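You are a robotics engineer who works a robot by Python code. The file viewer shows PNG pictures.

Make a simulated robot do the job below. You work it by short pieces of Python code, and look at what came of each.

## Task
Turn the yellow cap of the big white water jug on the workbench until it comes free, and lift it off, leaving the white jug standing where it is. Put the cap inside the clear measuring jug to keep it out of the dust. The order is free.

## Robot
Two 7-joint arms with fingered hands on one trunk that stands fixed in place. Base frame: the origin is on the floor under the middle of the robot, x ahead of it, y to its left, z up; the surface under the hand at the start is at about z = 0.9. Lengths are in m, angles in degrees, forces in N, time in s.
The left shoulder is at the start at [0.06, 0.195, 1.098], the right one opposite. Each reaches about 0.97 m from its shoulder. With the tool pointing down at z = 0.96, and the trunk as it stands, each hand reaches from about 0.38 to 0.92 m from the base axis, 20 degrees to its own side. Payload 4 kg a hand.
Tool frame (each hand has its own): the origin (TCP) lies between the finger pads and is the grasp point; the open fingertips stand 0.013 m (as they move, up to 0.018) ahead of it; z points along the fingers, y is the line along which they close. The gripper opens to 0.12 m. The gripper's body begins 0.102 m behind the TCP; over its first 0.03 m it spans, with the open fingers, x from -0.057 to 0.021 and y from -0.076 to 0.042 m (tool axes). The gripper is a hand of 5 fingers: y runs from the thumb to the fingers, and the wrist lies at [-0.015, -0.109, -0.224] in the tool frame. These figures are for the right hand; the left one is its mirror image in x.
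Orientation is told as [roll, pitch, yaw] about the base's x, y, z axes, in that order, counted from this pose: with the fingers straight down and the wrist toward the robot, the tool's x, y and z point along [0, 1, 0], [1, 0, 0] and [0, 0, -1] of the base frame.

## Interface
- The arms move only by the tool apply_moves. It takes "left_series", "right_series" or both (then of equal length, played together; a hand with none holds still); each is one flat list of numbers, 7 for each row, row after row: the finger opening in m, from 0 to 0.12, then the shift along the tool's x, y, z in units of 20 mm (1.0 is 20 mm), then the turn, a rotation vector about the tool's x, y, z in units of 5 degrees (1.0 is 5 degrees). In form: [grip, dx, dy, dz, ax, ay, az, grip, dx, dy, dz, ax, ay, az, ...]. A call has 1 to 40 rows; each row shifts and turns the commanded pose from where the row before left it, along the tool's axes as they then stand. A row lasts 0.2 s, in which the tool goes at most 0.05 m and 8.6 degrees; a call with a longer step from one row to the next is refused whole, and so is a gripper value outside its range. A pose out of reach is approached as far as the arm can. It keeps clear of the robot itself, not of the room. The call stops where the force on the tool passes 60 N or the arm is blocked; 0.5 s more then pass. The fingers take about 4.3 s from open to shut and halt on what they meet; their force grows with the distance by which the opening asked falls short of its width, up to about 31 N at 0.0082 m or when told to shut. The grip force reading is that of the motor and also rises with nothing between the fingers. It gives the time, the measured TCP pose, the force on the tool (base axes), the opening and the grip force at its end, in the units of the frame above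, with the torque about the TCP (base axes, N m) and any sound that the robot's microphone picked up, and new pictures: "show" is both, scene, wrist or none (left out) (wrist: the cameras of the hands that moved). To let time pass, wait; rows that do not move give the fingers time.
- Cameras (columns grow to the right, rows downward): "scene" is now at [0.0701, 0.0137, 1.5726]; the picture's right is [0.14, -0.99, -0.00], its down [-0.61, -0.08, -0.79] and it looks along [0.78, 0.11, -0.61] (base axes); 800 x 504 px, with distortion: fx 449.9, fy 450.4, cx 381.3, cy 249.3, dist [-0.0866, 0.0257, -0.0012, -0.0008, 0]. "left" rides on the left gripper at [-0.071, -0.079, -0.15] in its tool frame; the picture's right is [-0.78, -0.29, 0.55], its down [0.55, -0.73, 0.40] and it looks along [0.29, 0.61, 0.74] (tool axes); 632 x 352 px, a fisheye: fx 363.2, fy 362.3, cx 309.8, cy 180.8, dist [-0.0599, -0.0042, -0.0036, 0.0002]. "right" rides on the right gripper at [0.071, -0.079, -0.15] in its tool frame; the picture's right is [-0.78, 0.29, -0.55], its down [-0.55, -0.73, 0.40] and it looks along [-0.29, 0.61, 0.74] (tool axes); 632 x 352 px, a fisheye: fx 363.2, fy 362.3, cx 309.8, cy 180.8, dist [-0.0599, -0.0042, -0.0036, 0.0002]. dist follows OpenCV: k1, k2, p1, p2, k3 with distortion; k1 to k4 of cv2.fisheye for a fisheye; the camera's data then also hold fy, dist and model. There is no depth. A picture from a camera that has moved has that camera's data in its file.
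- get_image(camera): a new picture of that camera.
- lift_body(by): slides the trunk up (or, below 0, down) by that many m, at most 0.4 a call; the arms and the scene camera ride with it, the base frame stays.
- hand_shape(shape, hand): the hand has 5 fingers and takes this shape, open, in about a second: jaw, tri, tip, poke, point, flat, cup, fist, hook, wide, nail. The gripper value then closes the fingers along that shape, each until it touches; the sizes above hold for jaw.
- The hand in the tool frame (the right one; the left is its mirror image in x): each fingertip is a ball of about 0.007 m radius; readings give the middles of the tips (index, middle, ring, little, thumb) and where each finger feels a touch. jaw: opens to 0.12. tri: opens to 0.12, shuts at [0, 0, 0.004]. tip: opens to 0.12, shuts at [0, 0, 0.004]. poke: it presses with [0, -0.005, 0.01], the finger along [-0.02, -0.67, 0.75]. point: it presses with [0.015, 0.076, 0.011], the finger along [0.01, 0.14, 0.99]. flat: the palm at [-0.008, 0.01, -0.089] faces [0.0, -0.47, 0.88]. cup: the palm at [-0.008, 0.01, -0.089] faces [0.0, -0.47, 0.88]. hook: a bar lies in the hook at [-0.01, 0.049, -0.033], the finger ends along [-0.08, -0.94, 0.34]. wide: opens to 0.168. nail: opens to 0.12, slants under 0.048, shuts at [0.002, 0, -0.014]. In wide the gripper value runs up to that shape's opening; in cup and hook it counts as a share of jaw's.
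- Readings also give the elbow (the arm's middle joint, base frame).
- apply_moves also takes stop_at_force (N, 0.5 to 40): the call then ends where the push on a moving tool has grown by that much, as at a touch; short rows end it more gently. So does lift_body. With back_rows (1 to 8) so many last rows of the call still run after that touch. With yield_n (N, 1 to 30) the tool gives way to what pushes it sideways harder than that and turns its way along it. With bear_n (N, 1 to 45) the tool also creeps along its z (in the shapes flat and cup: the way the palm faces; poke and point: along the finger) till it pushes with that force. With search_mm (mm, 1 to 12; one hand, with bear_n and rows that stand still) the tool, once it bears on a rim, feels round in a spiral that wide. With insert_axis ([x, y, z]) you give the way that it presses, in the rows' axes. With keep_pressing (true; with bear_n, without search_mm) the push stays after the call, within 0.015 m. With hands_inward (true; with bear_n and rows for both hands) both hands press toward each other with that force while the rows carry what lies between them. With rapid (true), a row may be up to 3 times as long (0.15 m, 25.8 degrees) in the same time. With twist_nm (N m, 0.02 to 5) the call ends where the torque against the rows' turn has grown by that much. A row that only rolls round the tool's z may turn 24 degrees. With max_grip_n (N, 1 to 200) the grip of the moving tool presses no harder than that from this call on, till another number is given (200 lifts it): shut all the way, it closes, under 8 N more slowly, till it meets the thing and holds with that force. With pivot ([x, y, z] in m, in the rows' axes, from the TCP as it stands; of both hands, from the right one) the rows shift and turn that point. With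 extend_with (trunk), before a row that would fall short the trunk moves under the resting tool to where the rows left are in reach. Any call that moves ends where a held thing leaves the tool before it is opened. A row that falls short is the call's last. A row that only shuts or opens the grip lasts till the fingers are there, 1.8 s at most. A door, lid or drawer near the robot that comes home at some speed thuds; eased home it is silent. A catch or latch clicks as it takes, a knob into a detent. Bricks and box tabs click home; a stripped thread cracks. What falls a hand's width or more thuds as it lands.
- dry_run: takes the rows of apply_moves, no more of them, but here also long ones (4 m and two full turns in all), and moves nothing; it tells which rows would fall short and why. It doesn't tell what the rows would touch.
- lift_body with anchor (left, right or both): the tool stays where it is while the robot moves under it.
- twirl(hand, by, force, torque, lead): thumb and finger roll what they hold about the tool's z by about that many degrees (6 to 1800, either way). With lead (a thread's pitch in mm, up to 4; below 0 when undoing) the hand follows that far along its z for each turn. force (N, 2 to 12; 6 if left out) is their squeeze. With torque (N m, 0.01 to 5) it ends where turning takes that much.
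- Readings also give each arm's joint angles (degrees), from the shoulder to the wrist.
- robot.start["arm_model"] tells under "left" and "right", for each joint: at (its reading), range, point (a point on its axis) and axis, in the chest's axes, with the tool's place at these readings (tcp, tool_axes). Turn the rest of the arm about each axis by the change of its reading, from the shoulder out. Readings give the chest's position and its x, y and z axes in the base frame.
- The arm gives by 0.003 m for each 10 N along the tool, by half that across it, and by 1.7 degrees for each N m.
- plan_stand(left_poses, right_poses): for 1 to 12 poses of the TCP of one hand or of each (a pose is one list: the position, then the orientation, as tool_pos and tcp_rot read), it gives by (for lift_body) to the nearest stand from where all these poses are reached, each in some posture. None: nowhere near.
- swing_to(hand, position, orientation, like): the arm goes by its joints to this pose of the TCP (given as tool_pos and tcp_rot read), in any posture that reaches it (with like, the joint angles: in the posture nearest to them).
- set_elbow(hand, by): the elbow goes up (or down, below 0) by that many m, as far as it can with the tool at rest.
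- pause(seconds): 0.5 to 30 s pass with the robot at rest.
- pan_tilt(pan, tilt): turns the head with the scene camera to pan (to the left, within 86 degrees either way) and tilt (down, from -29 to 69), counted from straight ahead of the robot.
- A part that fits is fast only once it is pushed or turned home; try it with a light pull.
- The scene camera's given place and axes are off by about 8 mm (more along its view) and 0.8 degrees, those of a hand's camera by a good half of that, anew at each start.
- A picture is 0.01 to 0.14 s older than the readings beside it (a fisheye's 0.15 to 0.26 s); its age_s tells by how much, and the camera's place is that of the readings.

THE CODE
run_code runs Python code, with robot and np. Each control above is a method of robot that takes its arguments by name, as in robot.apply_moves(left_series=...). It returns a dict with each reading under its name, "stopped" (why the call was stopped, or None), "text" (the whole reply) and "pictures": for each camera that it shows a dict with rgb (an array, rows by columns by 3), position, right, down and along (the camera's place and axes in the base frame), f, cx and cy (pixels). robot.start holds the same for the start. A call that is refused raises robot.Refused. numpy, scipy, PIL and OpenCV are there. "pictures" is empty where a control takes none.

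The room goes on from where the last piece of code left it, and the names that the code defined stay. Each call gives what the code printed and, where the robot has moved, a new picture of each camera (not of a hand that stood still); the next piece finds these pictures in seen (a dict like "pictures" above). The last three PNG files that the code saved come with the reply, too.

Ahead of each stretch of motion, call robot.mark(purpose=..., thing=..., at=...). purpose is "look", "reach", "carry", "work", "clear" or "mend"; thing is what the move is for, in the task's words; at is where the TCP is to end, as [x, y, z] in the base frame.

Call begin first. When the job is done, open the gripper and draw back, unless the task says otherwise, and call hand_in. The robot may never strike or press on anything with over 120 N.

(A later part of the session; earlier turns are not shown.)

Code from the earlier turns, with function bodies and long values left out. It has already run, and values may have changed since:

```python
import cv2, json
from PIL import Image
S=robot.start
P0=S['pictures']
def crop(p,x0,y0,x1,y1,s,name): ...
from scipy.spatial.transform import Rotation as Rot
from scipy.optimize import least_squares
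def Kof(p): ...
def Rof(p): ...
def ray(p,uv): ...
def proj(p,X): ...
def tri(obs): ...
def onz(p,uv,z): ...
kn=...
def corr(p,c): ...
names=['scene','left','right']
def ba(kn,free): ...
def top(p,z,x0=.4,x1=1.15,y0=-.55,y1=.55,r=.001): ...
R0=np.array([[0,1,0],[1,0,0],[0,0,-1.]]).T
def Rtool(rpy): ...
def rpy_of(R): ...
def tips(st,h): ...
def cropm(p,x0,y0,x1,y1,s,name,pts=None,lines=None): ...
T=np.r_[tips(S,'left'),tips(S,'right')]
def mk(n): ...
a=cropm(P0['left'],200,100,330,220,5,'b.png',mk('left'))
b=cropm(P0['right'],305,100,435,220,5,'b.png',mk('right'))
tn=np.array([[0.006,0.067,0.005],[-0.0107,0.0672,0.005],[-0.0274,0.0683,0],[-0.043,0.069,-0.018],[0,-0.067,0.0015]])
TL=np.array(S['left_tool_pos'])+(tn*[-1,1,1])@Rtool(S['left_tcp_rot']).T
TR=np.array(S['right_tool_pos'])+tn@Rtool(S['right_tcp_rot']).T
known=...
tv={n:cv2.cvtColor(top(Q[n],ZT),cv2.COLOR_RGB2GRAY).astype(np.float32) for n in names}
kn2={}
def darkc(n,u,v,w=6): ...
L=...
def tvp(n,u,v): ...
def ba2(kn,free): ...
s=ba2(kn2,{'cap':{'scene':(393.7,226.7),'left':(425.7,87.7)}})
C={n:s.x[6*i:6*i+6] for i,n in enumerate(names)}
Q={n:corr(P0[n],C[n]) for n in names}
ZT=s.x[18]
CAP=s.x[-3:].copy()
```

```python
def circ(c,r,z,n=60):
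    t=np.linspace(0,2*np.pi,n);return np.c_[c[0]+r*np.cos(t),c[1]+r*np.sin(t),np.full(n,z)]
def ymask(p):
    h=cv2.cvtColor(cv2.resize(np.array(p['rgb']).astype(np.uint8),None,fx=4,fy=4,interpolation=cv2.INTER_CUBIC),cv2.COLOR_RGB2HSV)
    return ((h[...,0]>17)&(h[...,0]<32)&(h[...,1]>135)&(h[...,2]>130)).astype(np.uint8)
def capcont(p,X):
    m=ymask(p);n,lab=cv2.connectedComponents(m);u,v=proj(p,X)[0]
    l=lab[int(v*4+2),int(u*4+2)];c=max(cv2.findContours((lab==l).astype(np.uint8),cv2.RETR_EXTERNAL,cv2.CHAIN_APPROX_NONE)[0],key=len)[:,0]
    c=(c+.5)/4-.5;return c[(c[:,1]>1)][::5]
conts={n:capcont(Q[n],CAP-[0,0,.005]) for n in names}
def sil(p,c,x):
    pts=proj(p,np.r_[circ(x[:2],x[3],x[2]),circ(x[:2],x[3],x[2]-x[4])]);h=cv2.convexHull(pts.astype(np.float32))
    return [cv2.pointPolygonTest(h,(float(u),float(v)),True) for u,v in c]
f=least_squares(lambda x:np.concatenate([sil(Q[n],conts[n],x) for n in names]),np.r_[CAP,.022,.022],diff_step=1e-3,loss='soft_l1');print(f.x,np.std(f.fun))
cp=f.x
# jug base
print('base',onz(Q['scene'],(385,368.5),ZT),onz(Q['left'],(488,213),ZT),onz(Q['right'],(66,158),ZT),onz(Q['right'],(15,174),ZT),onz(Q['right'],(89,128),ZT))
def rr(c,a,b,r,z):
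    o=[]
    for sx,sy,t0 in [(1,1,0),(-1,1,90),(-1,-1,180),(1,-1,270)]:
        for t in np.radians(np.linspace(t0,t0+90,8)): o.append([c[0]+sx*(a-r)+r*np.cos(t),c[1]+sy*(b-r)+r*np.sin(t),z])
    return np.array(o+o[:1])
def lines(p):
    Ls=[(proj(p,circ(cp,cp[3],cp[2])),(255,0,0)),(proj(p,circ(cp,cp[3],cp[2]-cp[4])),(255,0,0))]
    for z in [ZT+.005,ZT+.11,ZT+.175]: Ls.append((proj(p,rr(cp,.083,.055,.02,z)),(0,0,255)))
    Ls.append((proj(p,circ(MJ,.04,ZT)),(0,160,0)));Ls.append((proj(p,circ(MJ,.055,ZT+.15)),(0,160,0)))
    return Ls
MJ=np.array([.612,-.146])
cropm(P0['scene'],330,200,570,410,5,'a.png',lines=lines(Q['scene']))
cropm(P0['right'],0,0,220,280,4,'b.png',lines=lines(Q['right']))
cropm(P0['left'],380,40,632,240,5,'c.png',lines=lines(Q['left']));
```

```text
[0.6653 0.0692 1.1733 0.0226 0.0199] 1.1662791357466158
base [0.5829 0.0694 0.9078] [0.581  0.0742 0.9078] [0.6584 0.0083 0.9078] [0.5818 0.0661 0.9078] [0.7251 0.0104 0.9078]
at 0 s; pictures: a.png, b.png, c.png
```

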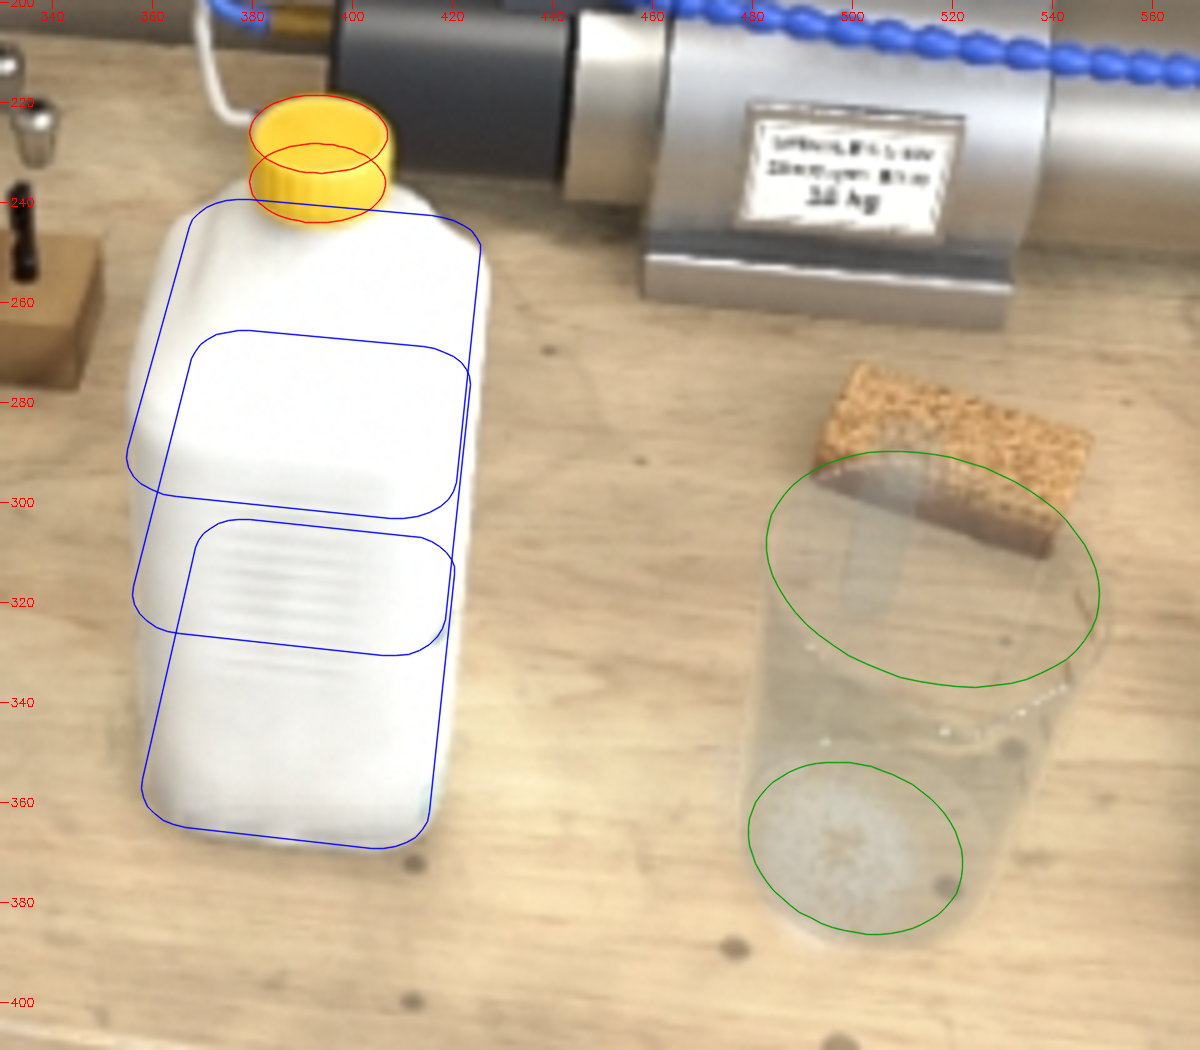

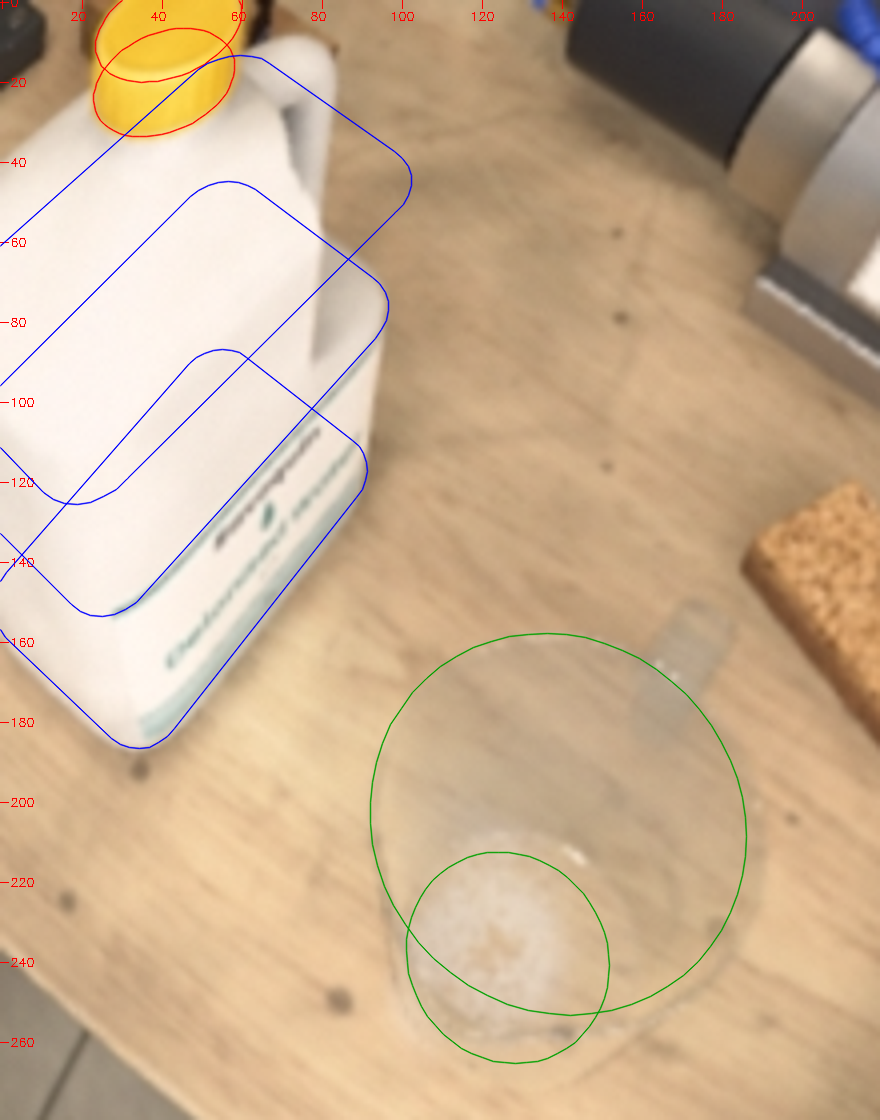

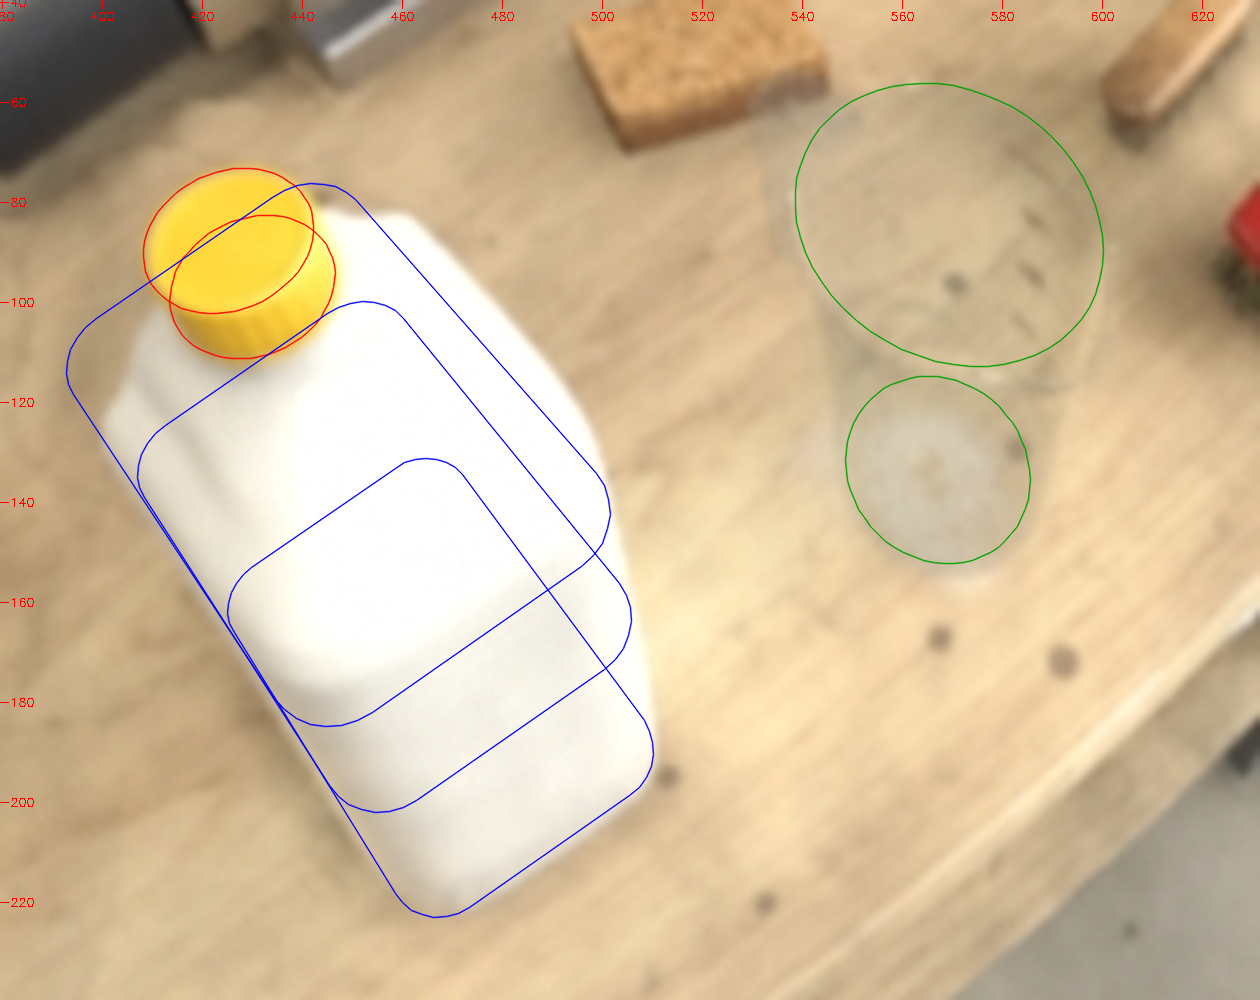

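```python
from scipy.spatial.transform import Slerp
from scipy.interpolate import CubicSpline
ST=dict(S)
def pose(h,st=None):
    st=st or ST;return np.array(st[h+'_tool_pos']),Rtool(st[h+'_tcp_rot'])
def rows_from(p,R,poses,grips):
    out=[]
    if np.isscalar(grips): grips=[grips]*len(poses)
    for (p2,R2),g in zip(poses,grips):
        out+=[float(g)]+list(R.T@(p2-p)/.02)+list(np.degrees(Rot.from_matrix(R.T@R2).as_rotvec())/5);p,R=p2,R2
    return [float(x) for x in out]
def lin(p,R,p2,R2,n):
    sl=Slerp([0,1],Rot.from_matrix([R,R2]));return [(p+(np.array(p2)-p)*t,sl(t).as_matrix()) for t in np.arange(1,n+1)/n]
def Rside(a,flip):
    a=np.radians(a);z=np.array([np.cos(a),0,-np.sin(a)]);y=np.array([0,-1. if flip else 1.,0]);return np.array([np.cross(y,z),y,z]).T
def Rz(y): return Rtool([0,0,y])
pL,RL=pose('left');pR,RR=pose('right')
for flip in (0,1):
  for a in (10,30,45):
    R=Rside(a,flip);g=np.array([.625,.068,1.03]);pre=g-.09*R[:,2]
    r=robot.dry_run(left_series=rows_from(pL,RL,lin(pL,RL,pre,R,18)+lin(pre,R,g,R,4),.12))
    print(flip,a,rpy_of(R),r['text'])
for y0 in (-40,-60,-80):
    g=np.array([.665,.068,1.165])
    ps=lin(pR,RR,g,Rz(y0),12)+[(g,Rz(y0+10*i)) for i in range(1,25)]
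    print(y0,robot.dry_run(right_series=rows_from(pR,RR,ps,.07))['text'])
```

```text
0 10 [-80.   0.  90.] left hand would fall short: row 9, 10, 11, 12, 13, 14, 15, 16, 17, 18 (row 9: joint 4 at its end (1 is at the shoulder); short by 0.015 m and 5.0 degrees; another posture of the arm reaches the last pose; with extend_with the robot looks for a place from which the rows are in reach)
left fingertips at the last pose, as now bent (base frame): [[0.63, 0.136, 1.037], [0.627, 0.137, 1.02], [0.62, 0.138, 1.005], [0.599, 0.139, 0.993], [0.626, 0.002, 1.032]]
0 30 [-60.   0.  90.] left hand would fall short: row 13, 14, 15, 16, 17, 18, 19, 20 (row 13: joint 4, 7 at its end (1 is at the shoulder); short by 0.006 m and 2.0 degrees; another posture of the arm reaches the last pose; with extend_with the robot looks for a place from which the rows are in reach)
left fingertips at the last pose, as now bent (base frame): [[0.632, 0.136, 1.035], [0.623, 0.136, 1.02], [0.611, 0.137, 1.008], [0.587, 0.138, 1.004], [0.626, 0.002, 1.031]]
0 45 [-45.   0.  90.] left hand would fall short: row 18 (row 18: the arm would meet the robot's body; short by 0.013 m and 4.0 degrees; another posture of the arm reaches the last pose; with extend_with the robot looks for a place from which the rows are in reach)
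left fingertips at the last pose, as now bent (base frame): [[0.632, 0.136, 1.033], [0.62, 0.136, 1.021], [0.605, 0.137, 1.012], [0.581, 0.139, 1.014], [0.626, 0.002, 1.031]]
1 10 [ 80.   0. -90.] left hand would fall short: row 14 (row 14: joint 4 at its end (1 is at the shoulder); short by 0.006 m and 2.0 degrees; another posture of the arm reaches the last pose; with extend_with the robot looks for a place from which the rows are in reach)
left fingertips at the last pose, as now bent (base frame): [[0.628, 0.002, 1.025], [0.631, 0.002, 1.042], [0.629, 0.001, 1.059], [0.614, 0.0, 1.077], [0.626, 0.136, 1.032]]
1 30 [ 60.   0. -90.] every row is in reach
left fingertips at the last pose, as now bent (base frame): [[0.626, 0.003, 1.025], [0.634, 0.003, 1.039], [0.638, 0.002, 1.057], [0.63, 0.0, 1.078], [0.626, 0.137, 1.031]]
1 45 [ 45.   0. -90.] every row is in reach
left fingertips at the last pose, as now bent (base frame): [[0.624, 0.002, 1.024], [0.636, 0.002, 1.036], [0.644, 0.001, 1.052], [0.642, 0.0, 1.075], [0.626, 0.136, 1.031]]
-40 right hand would fall short: row 12, 13, 27, 28, 29, 30, 31, 32, 33, 34, 35, 36 (row 12: the arm would meet the other arm; short by 0.013 m and 1.0 degrees; no clear posture reaches the last pose from here; with extend_with the robot looks for a place from which the rows are in reach)
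right fingertips at the last pose, as now bent (base frame): [[0.602, 0.04, 1.161], [0.596, 0.056, 1.161], [0.589, 0.072, 1.165], [0.583, 0.085, 1.183], [0.726, 0.092, 1.164]]
-60 right hand would fall short: row 11, 12, 13, 14, 15, 29, 30, 31, 32, 33, 34, 35, 36 (row 11: the arm would meet the other arm; short by 0.01 m and 2.0 degrees; no clear posture reaches the last pose from here; with extend_with the robot looks for a place from which the rows are in reach)
right fingertips at the last pose, as now bent (base frame): [[0.596, 0.063, 1.161], [0.596, 0.08, 1.161], [0.595, 0.097, 1.166], [0.594, 0.112, 1.184], [0.73, 0.069, 1.164]]
-80 right hand would fall short: row 11, 12, 13, 14, 15, 16, 17, 18, 19, 20, 31, 32, 33, 34, 35, 36 (row 11: the arm would meet the other arm; short by 0.029 m and 6.0 degrees; no clear posture reaches the last pose from here; with extend_with the robot looks for a place from which the rows are in reach)
right fingertips at the last pose, as now bent (base frame): [[0.598, 0.086, 1.161], [0.604, 0.102, 1.161], [0.608, 0.118, 1.166], [0.613, 0.133, 1.184], [0.726, 0.046, 1.164]]
at 0 s; pictures: scene
```

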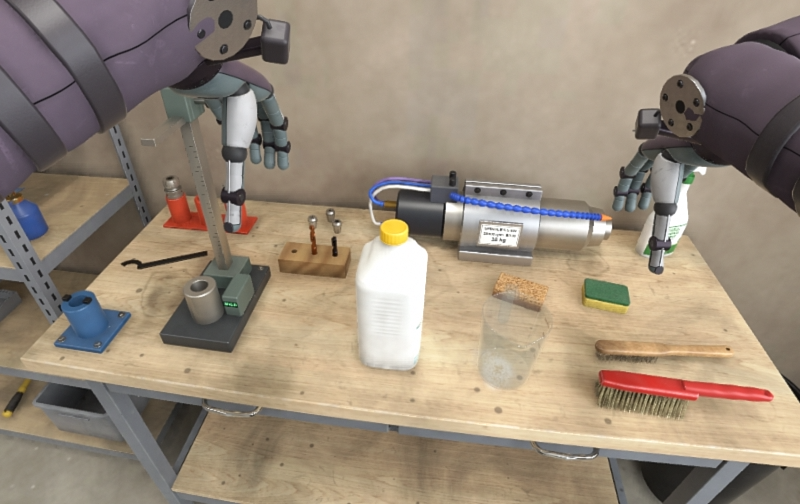

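```python
def totool(X,h,st=None):
    p,R=pose(h,st);return (X-p)@R
for nm,a,b in [('thumbIP',(233,196),(345,358)),('thumbMP',(234,153),(286,323)),('idxDIP',(282,148),(283,147)),('idxPIP',(279,126),(255,127))]:
    X,e=tri([(Q['scene'],a),(Q['left'],b)]);print(nm,totool(X,'left'),e)
# jug outline fit: vertical prism silhouettes
obs=[('scene',(355.8,290)),('scene',(357,320)),('scene',(358.5,350)),('scene',(427,262)),('scene',(424,295)),('scene',(421,325)),('scene',(418.5,352)),
('left',(411,146)),('left',(431,177)),('left',(452,208)),('left',(504,150)),('left',(508,170)),('left',(510.5,187)),
('right',(94.7,88)),('right',(92,112))]
base=[('scene',(375,367.5)),('scene',(400,370)),('left',(488,214)),('left',(500,206)),('left',(470,221.8)),('right',(66,156.5)),('right',(15,174.5)),('right',(85,133.5)),('right',(33,186.5)),('scene',(413,367.5)),('scene',(363,364))]
def jugout(x,z,sh=0):
    o=rr([0,0],x[2]-sh,x[3]-sh,x[4]-sh,z);o[:,:2]=o[:,:2]@np.array([[np.cos(x[5]),np.sin(x[5])],[-np.sin(x[5]),np.cos(x[5])]])+x[:2];return o
def sd(poly,q):
    from scipy.spatial import ConvexHull
    e=ConvexHull(poly).equations;return (e[:,:2]@q+e[:,2]).max()
def rs(x):
    r=[]
    for c,uv in obs+base:
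        zt=ZT+(.19 if c!='right' else .11)
        r.append(sd(proj(Q[c],np.r_[jugout(x,ZT,.004),jugout(x,ZT+.008),jugout(x,zt)]),np.array(uv)))
    return r+[(x[0]-cp[0])/.003,(x[1]-cp[1])/.003]
f=least_squares(rs,[.665,.068,.083,.057,.025,0],x_scale=.01);print(f.x,np.round(f.fun,1));JG=f.x
for a in (25,35):
  R=Rside(a,1);g=np.array([.62,.068,1.015]);pre=g-.07*R[:,2]
  pl=lin(pL,RL,pre,R,12)+lin(pre,R,g,R,2)
  for y0 in (-50,-70):
    gr=np.array([.665,.068,1.165])
    pr=[(pR,RR)]*6+lin(pR,RR,gr,Rz(y0),8)+[(gr,Rz(y0+10*i)) for i in range(1,20)]
    print(a,y0,robot.dry_run(left_series=rows_from(pL,RL,pl+[pl[-1]]*19,.12),right_series=rows_from(pR,RR,pr,.07))['text'])
```

```text
thumbIP [-0.0031 -0.0574 -0.0234] [array([0.7, 0.2]), array([-1.5,  0.9])]
thumbMP [-0.0065 -0.0457 -0.0613] [array([0.6, 0.2]), array([-1.5,  0.7])]
idxDIP [-0.0069  0.068  -0.0148] [array([-0.5,  0. ]), array([ 0.7, -0.7])]
idxPIP [-0.0088  0.0624 -0.0438] [array([-0.7, -0. ]), array([ 1. , -1.1])]
[0.6642 0.0672 0.0865 0.0579 0.0336 0.0064] [-0.5 -0.3 -0.5  0.  -0.2 -0.6 -0.7  0.2  0.4 -0.2 -0.4 -0.  -0.3 -0.3
  0.1 -0.4 -0.6  0.6  1.   0.   0.6 -0.9  1.4 -0.1  0.8  1.  -0.4 -0.7]
25 -50 right hand would fall short: row 30, 31, 32, 33 (row 30: the arm is stretched; short by 0.002 m and 6.0 degrees; no clear posture reaches the last pose from here; with extend_with the robot looks for a place from which the rows are in reach)
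left fingertips at the last pose, as now bent (base frame): [[0.621, 0.002, 1.009], [0.628, 0.002, 1.025], [0.631, 0.001, 1.042], [0.621, 0.0, 1.064], [0.621, 0.136, 1.016]]
right fingertips at the last pose, as now bent (base frame): [[0.608, 0.107, 1.161], [0.619, 0.12, 1.161], [0.629, 0.134, 1.166], [0.638, 0.146, 1.184], [0.714, 0.026, 1.164]]
25 -70 right hand would fall short: row 32, 33 (row 32: the arm is stretched; short by 0.001 m and 6.0 degrees; no clear posture reaches the last pose from here; it does with the tool turned by [15.0, -26.0, 0.0] degrees about the base axes; with extend_with the robot looks for a place from which the rows are in reach)
left fingertips at the last pose, as now bent (base frame): [[0.621, 0.002, 1.009], [0.628, 0.002, 1.025], [0.631, 0.001, 1.042], [0.621, 0.0, 1.064], [0.621, 0.136, 1.016]]
right fingertips at the last pose, as now bent (base frame): [[0.624, 0.124, 1.161], [0.639, 0.133, 1.161], [0.653, 0.142, 1.166], [0.665, 0.15, 1.184], [0.696, 0.011, 1.164]]
35 -50 right hand would fall short: row 30, 31, 32, 33 (row 30: the arm is stretched; short by 0.001 m and 7.0 degrees; no clear posture reaches the last pose from here; with extend_with the robot looks for a place from which the rows are in reach)
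left fingertips at the last pose, as now bent (base frame): [[0.62, 0.002, 1.009], [0.63, 0.002, 1.023], [0.635, 0.001, 1.04], [0.629, 0.0, 1.063], [0.621, 0.136, 1.016]]
right fingertips at the last pose, as now bent (base frame): [[0.608, 0.107, 1.161], [0.619, 0.12, 1.161], [0.629, 0.134, 1.166], [0.638, 0.146, 1.184], [0.714, 0.026, 1.164]]
35 -70 right hand would fall short: row 32, 33 (row 32: the arm is stretched; short by 0.001 m and 6.0 degrees; no clear posture reaches the last pose from here; it does with the tool turned by [15.0, -26.0, 0.0] degrees about the base axes; with extend_with the robot looks for a place from which the rows are in reach)
left fingertips at the last pose, as now bent (base frame): [[0.62, 0.002, 1.009], [0.63, 0.002, 1.023], [0.635, 0.001, 1.04], [0.629, 0.0, 1.063], [0.621, 0.136, 1.016]]
right fingertips at the last pose, as now bent (base frame): [[0.624, 0.124, 1.161], [0.639, 0.133, 1.161], [0.653, 0.142, 1.166], [0.665, 0.15, 1.184], [0.696, 0.011, 1.164]]
at 0 s; pictures: scene
```

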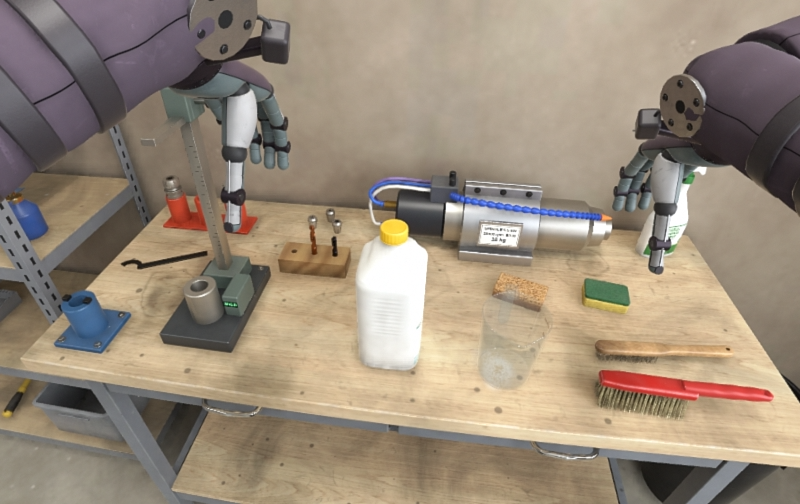

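```python
GL=np.array([.62,.072,1.025]);RGL=Rside(25,1)
robot.mark(purpose='reach',thing='big white water jug',at=GL.tolist())
def upd(r,keys=None):
    global ST
    ST=dict(ST);ST.update(r);return r
r=upd(robot.hand_shape(shape='wide',hand='left'))
robot.mark(purpose='reach',thing='yellow cap',at=[.665,.069,1.168])
r=upd(robot.hand_shape(shape='tri',hand='right'))
print(r['text'])
```

```text
clock: 1.8
left_tool_pos: [0.4496, 0.1916, 1.3566]
left_tcp_rot: [-0.1, 0.1, 0.1]
left_force: [-1.2, 0.0, 0.4]
left_torque: [0.02, 0.04, 0.0]
left_finger_gap: 0.168
left_gripper_force: 0.0
left_shape: wide
left_fingertips: [[-0.0058, 0.0912, -0.013], [0.0107, 0.0915, -0.0124], [0.0282, 0.0915, -0.0169], [0.0458, 0.0912, -0.0359], [-0.0003, -0.0912, -0.0156]]
left_joint angles: [-22.3, -10.9, 12.9, 95.6, -33.8, 74.5, 31.9]
left_elbow: [0.0262, 0.3216, 1.4278]
right_tool_pos: [0.5385, -0.2477, 1.2845]
right_tcp_rot: [0.1, 0.1, -0.1]
right_force: [-0.1, 0.5, 0.0]
right_torque: [0.02, -0.02, 0.01]
right_finger_gap: 0.12
right_gripper_force: 0.1
right_shape: tri
right_fingertips: [[0.0087, 0.0675, 0.0052], [-0.0091, 0.0674, 0.0047], [-0.0242, -0.0113, -0.0599], [-0.0374, -0.0109, -0.0657], [0.0, -0.0669, 0.0013]]
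right_joint angles: [-14.4, -3.5, 5.6, 96.2, -32.1, 59.6, 23.0]
right_elbow: [0.0746, -0.3108, 1.4335]
trunk travel left (down, up): [-0.52, 0.07]
chest position: [0.0002, -0.0005, 1.0975]
chest axes: [[1.0, 0.0, -0.0009], [0.0, 1.0, 0.0001], [0.0009, -0.0001, 1.0]]
head pan, tilt: [8.0, 37.7]
at 2 s; pictures: scene, left
```

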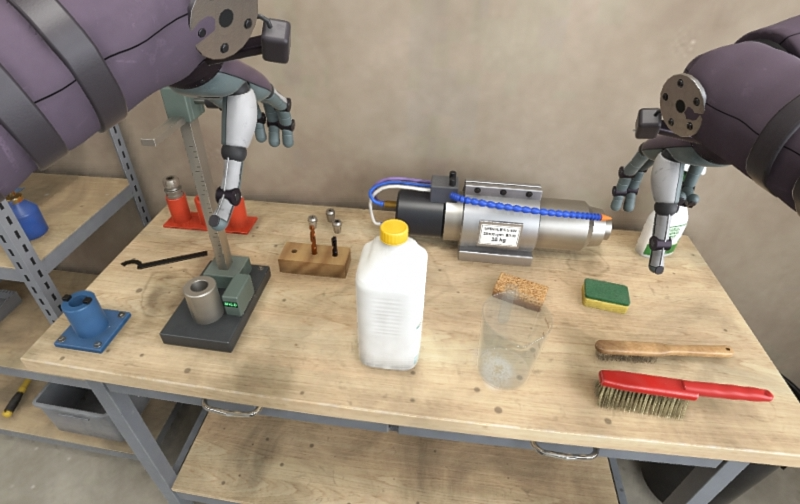

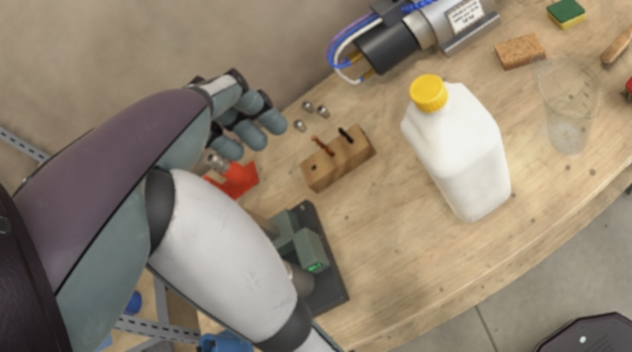

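```python
def ease(t):
    t=np.clip(t,0,1);return t*t*(3-2*t)
def bez(P,t):
    P=[np.array(p,float) for p in P]
    while len(P)>1: P=[a+(b-a)*t for a,b in zip(P,P[1:])]
    return P[0]
def curve(P,Ra,Rb,n,t0=0,t1=1,r0=0,r1=1):
    sl=Slerp([0,1],Rot.from_matrix([Ra,Rb]));o=[]
    for t in np.arange(1,n+1)/n:
        o.append((bez(P,ease((t-t0)/(t1-t0))),sl(ease((t-r0)/(r1-r0))).as_matrix()))
    return o
def jugdist(X):
    d=np.abs(X[:,:2]-JG[:2])-(JG[2:4]-JG[4]);h=np.linalg.norm(np.maximum(d,0),axis=1)+np.minimum(d.max(1),0)-JG[4]
    v=X[:,2]-1.15;return np.where((h>0)&(v>0),np.hypot(h,v),np.maximum(h,v))
GL=np.array([.618,.071,1.025]);RGL=Rside(25,1);preL=GL-.025*RGL[:,2]
pL,RL=pose('left');pR,RR=pose('right')
n=26
pl=curve([pL,[.47,.14,1.2],GL-.13*RGL[:,2],preL],RL,RGL,n,r1=.85)
preR=np.array([.665,.069,1.205])
pr=curve([pR,[.60,-.12,1.28],[.665,.069,1.235],preR],RR,Rz(-60),n,t0=.2,r0=.3)
hp=np.r_[np.array(ST['left_fingertips']),[[0,-.046,-.061],[0,-.065,-.028],[.05,.1,-.05],[-.02,.1,-.04],[.05,.03,-.085],[-.071,-.079,-.15]]]
print([round(jugdist(p+hp@R.T).min(),3) for p,R in pl])
rl=rows_from(pL,RL,pl,.168);rr_=rows_from(pR,RR,pr,.07)
print(np.linalg.norm(np.reshape(rl,(-1,7))[:,4:],axis=1).max()*5,np.linalg.norm(np.reshape(rr_,(-1,7))[:,4:],axis=1).max()*5)
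print(robot.dry_run(left_series=rl,right_series=rr_)['text'])
```

```text
[np.float64(0.233), np.float64(0.228), np.float64(0.219), np.float64(0.207), np.float64(0.193), np.float64(0.177), np.float64(0.159), np.float64(0.141), np.float64(0.122), np.float64(0.103), np.float64(0.085), np.float64(0.069), np.float64(0.055), np.float64(0.045), np.float64(0.04), np.float64(0.04), np.float64(0.043), np.float64(0.045), np.float64(0.045), np.float64(0.044), np.float64(0.042), np.float64(0.039), np.float64(0.035), np.float64(0.031), np.float64(0.028), np.float64(0.027)]
7.241963495892762 4.922311865602361
every row is in reach
left fingertips at the last pose, as now bent (base frame): [[0.581, -0.018, 1.037], [0.589, -0.018, 1.052], [0.591, -0.019, 1.07], [0.582, -0.018, 1.094], [0.582, 0.164, 1.044]]
right fingertips at the last pose, as now bent (base frame): [[0.704, 0.017, 1.201], [0.689, 0.008, 1.201], [0.636, 0.068, 1.265], [0.624, 0.061, 1.273], [0.629, 0.128, 1.205]]
at 2 s; pictures: scene
```

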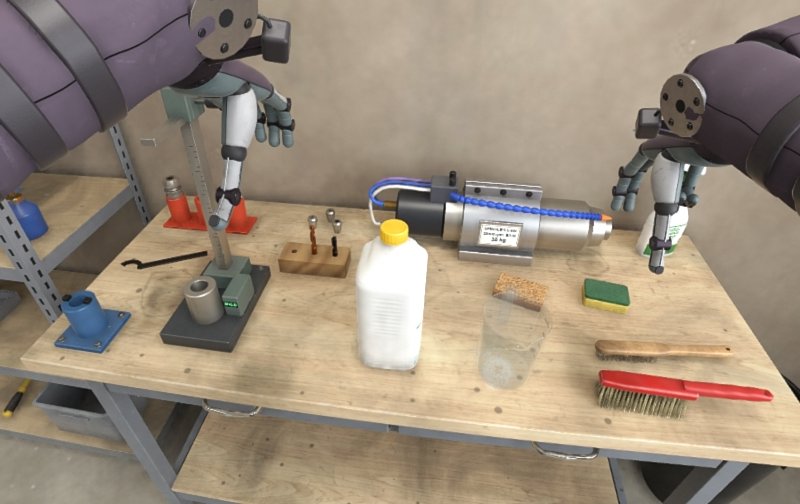

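```python
def brief(r):
    print('t',r['clock'],'stopped',r['stopped'])
    for h in ('left','right'):
        print(h,*[f"{k}={r.get(h+'_'+k)}" for k in ('tool_pos','tcp_rot','force','torque','finger_gap','gripper_force')])
robot.mark(purpose='reach',thing='big white water jug (left hand) and its yellow cap (right hand)',at=preR.tolist())
r=upd(robot.apply_moves(left_series=rl,right_series=rr_));print(r['text'])
```

```text
clock: 9.1
left_tool_pos: [0.5955, 0.0711, 1.0372]
left_tcp_rot: [65.2, 0.1, -90.2]
left_force: [-0.8, 0.1, 0.1]
left_torque: [0.0, 0.0, 0.01]
left_finger_gap: 0.168
left_gripper_force: 0.0
left_shape: wide
left_fingertips: [[-0.0058, 0.0912, -0.013], [0.0107, 0.0915, -0.0124], [0.0282, 0.0915, -0.0169], [0.0462, 0.0924, -0.0365], [-0.0003, -0.0912, -0.0156]]
left_joint angles: [41.2, 21.9, 62.5, 136.0, -0.1, -22.9, -115.2]
left_elbow: [0.1925, 0.3717, 1.3718]
right_tool_pos: [0.6637, 0.0723, 1.2062]
right_tcp_rot: [-0.1, -0.4, -59.6]
right_force: [0.3, -0.5, 0.0]
right_torque: [-0.01, 0.01, -0.02]
right_finger_gap: 0.0697
right_gripper_force: 0.1
right_shape: tri
right_fingertips: [[0.0086, 0.0425, 0.0048], [-0.0091, 0.0422, 0.005], [-0.0243, -0.0108, -0.065], [-0.0369, -0.0109, -0.0728], [-0.0001, -0.0417, 0.0037]]
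right_joint angles: [-41.3, 66.1, 7.9, 25.0, -60.2, 108.2, 91.9]
right_elbow: [0.3089, -0.0196, 1.2794]
left joints allow a turn about the tool's z of: [20.0, -140.0]
right joints allow a turn about the tool's z of: [0.0, -150.0]
trunk travel left (down, up): [-0.52, 0.07]
chest position: [0.0014, 0.0011, 1.0972]
chest axes: [[1.0, 0.0, -0.002], [0.0, 1.0, -0.0011], [0.002, 0.0011, 1.0]]
head pan, tilt: [8.0, 37.7]
at 9 s; pictures: scene, right, left
```

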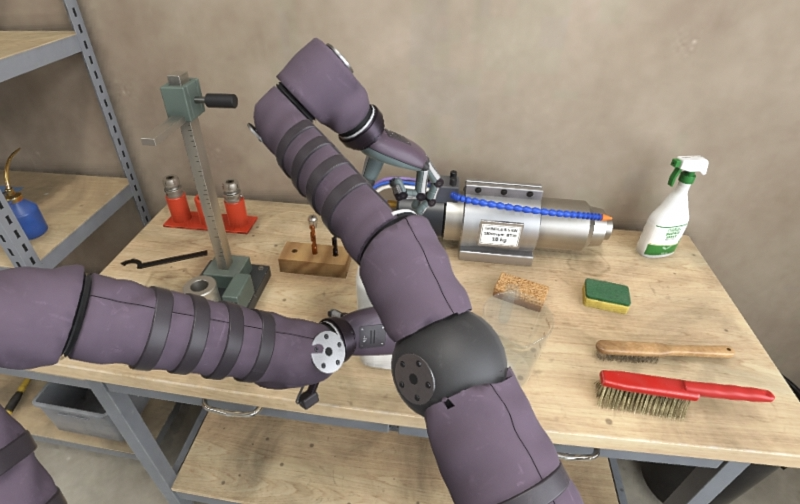

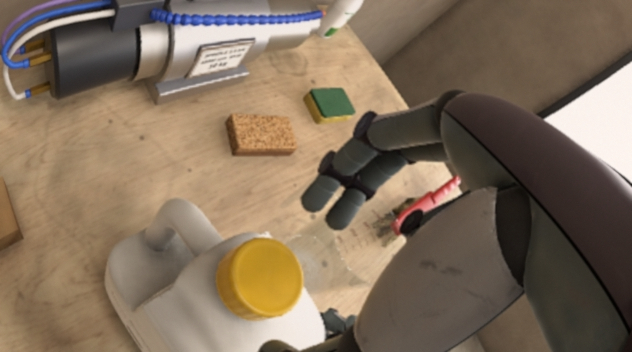

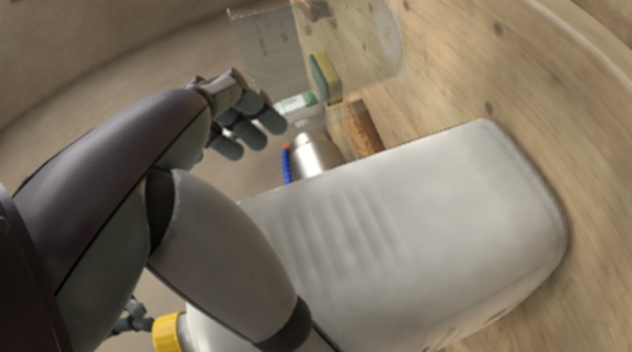

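```python
P1=dict(seen);Q1={n:corr(P1[n],C[n]) for n in names}
def lines(p,c=None):
    c=cp if c is None else c
    Ls=[(proj(p,circ(c,c[3],c[2])),(255,0,0)),(proj(p,circ(c,c[3],c[2]-c[4])),(255,0,0))]
    for z in [ZT+.005,ZT+.11,ZT+.185]: Ls.append((proj(p,jugout(JG,z)),(0,0,255)))
    Ls.append((proj(p,circ(MJ,.045,ZT)),(0,160,0)));Ls.append((proj(p,circ(MJ,.057,ZT+.148)),(0,160,0)))
    return Ls
MJ=np.array([.611,-.148])
T=np.r_[tips(ST,'left'),tips(ST,'right')]
cropm(P1['right'],90,150,400,352,4,'a.png',pts=[(proj(Q1['right'],T),(0,255,0))],lines=lines(Q1['right']))
cropm(P1['left'],90,0,600,352,3,'b.png',pts=[(proj(Q1['left'],T),(0,255,0))],lines=lines(Q1['left']));
cropm(P1['left'],100,280,220,352,10,'c.png',pts=[(proj(Q1['left'],T),(0,255,0))],lines=lines(Q1['left']));
```

```text
at 9 s; pictures: a.png, b.png, c.png
```

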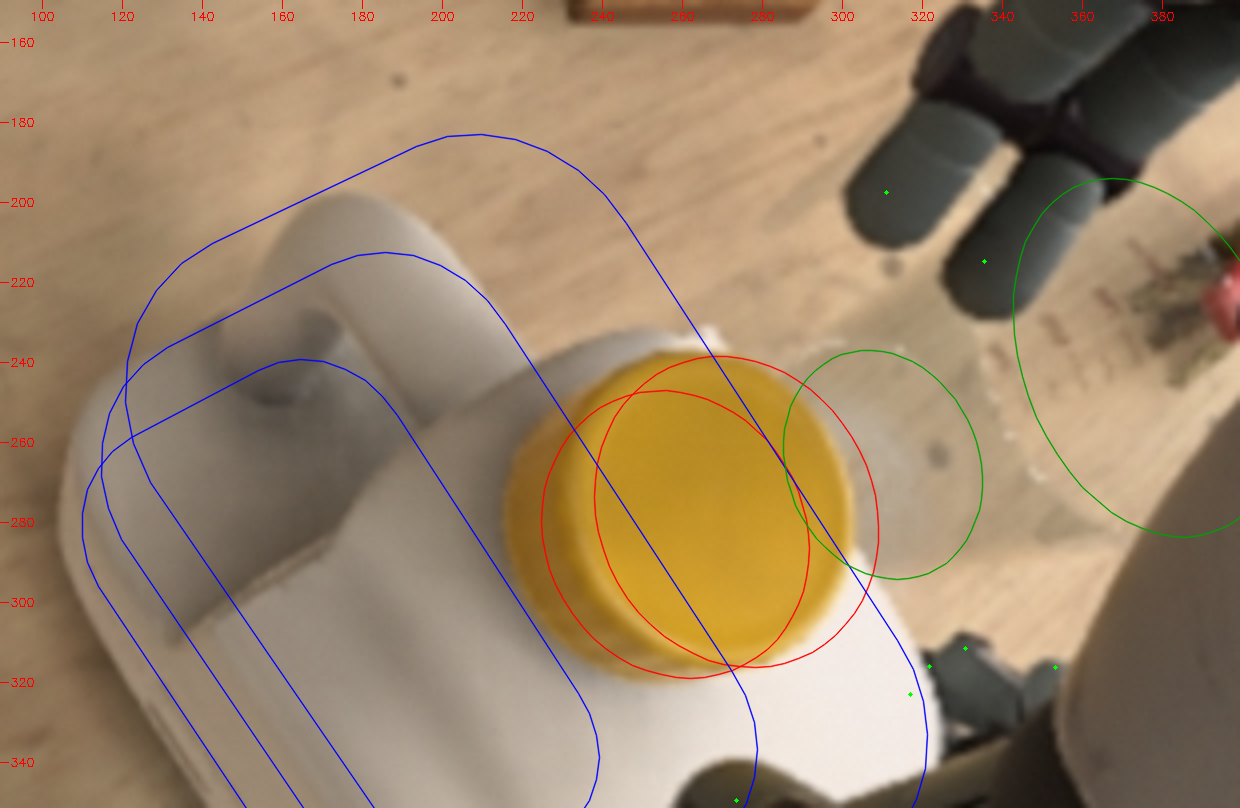

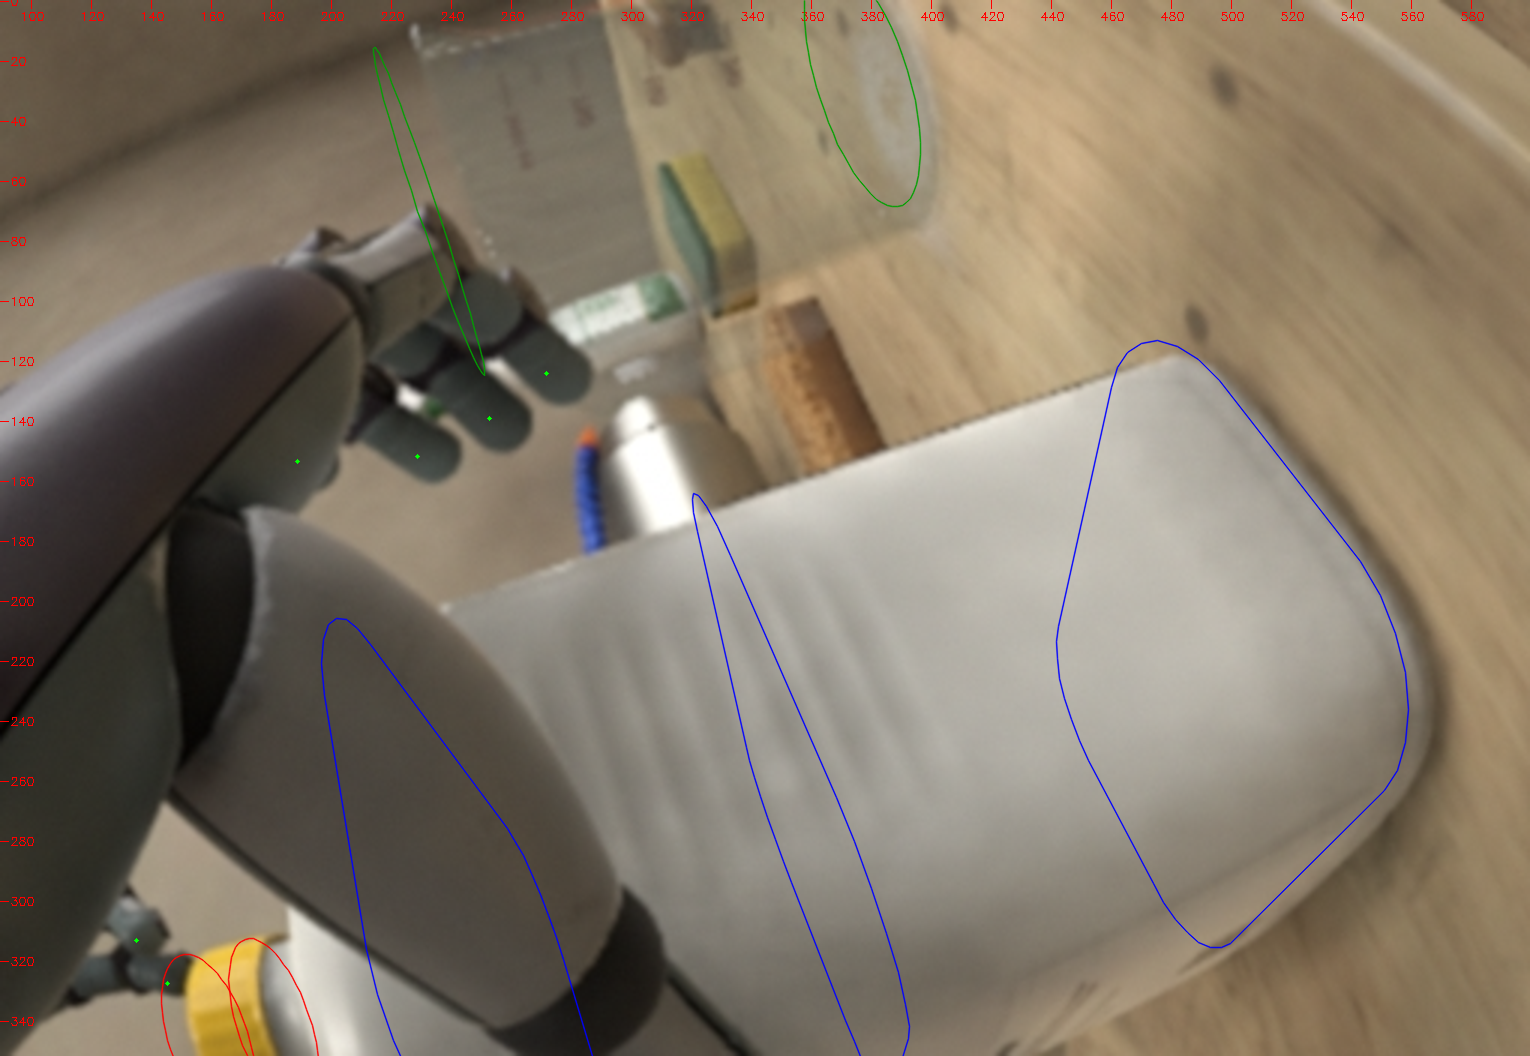

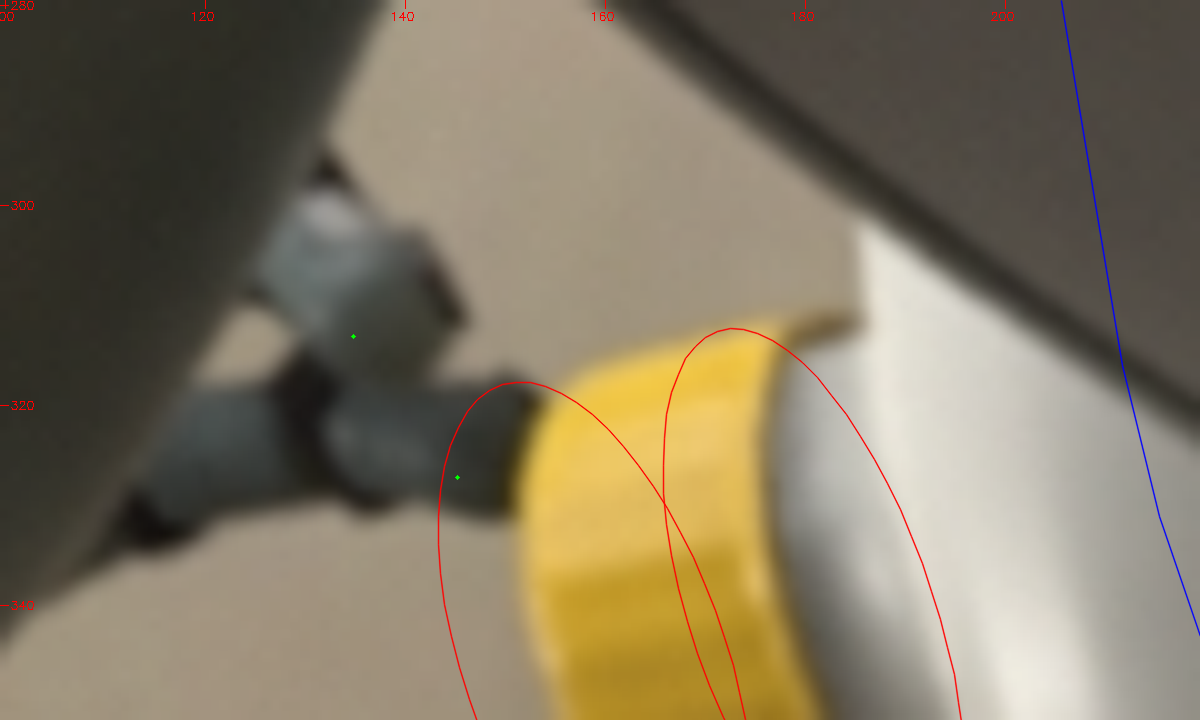

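```python
ks=list(kn2);KX=np.c_[s.x[19:19+2*len(ks)].reshape(-1,2),np.full(len(ks),ZT)]
for k,X in zip(ks,KX): print(k,X,proj(Q1['left'],X)[0],proj(Q1['right'],X)[0])
def capc(p,uv,smin=150):
    h=cv2.cvtColor(cv2.resize(np.array(p['rgb']).astype(np.uint8),None,fx=4,fy=4,interpolation=cv2.INTER_CUBIC),cv2.COLOR_RGB2LAB)
    b=h[...,2].astype(float);v=b[int(uv[1]*4),int(uv[0]*4)]
    m=(b>smin).astype(np.uint8);n,lab=cv2.connectedComponents(m);l=lab[int(uv[1]*4),int(uv[0]*4)]
    c=max(cv2.findContours((lab==l).astype(np.uint8),cv2.RETR_EXTERNAL,cv2.CHAIN_APPROX_NONE)[0],key=len)[:,0]
    return ((c+.5)/4-.5),v
c1,v=capc(P1['right'],(265,275),160);print(v,len(c1));c1=c1[::30]
cropm(P1['right'],200,220,320,335,8,'a.png',pts=[(c1,(0,0,255))]);
```

```text
0 [0.5218 0.0132 0.9078] [486.8931  21.0679] [269.0631 377.1138]
1 [ 0.5593 -0.1001  0.9078] [395.9976   0.3373] [309.0453 310.5199]
2 [ 0.521  -0.1361  0.9078] [373.5272 -50.0363] [337.5569 316.7871]
3 [ 0.8867 -0.0199  0.9078] [417.3973 255.1448] [147.9377 138.1974]
4 [ 0.8151 -0.0633  0.9078] [408.0609 203.0725] [195.5064 170.3658]
5 [0.734  0.314  0.9078] [555.8883 469.7463] [ -4.325 344.949]
6 [0.5085 0.2092 0.9078] [712.1088 306.8935] [166.332  463.7715]
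7 [ 0.667  -0.2113  0.9078] [356.1878  43.6477] [318.075  216.6728]
8 [ 0.5964 -0.1794  0.9078] [361.7679   3.697 ] [329.1059 263.0306]
A [0.5819 0.018  0.9078] [479.1217 103.958 ] [240.6125 345.0432]
cork [ 0.7776 -0.2379  0.9078] [355.4229  97.6309] [292.8641 153.8255]
sp [ 0.9311 -0.0637  0.9078] [402.8077 243.5934] [161.3632 105.3736]
sp2 [ 0.9327 -0.2377  0.9078] [361.5787 163.5   ] [247.0893  81.1819]
blk [0.825  0.3537 0.9078] [528.522  483.8551] [-51.3252 285.2617]
187.0 968
at 9 s; pictures: a.png
```

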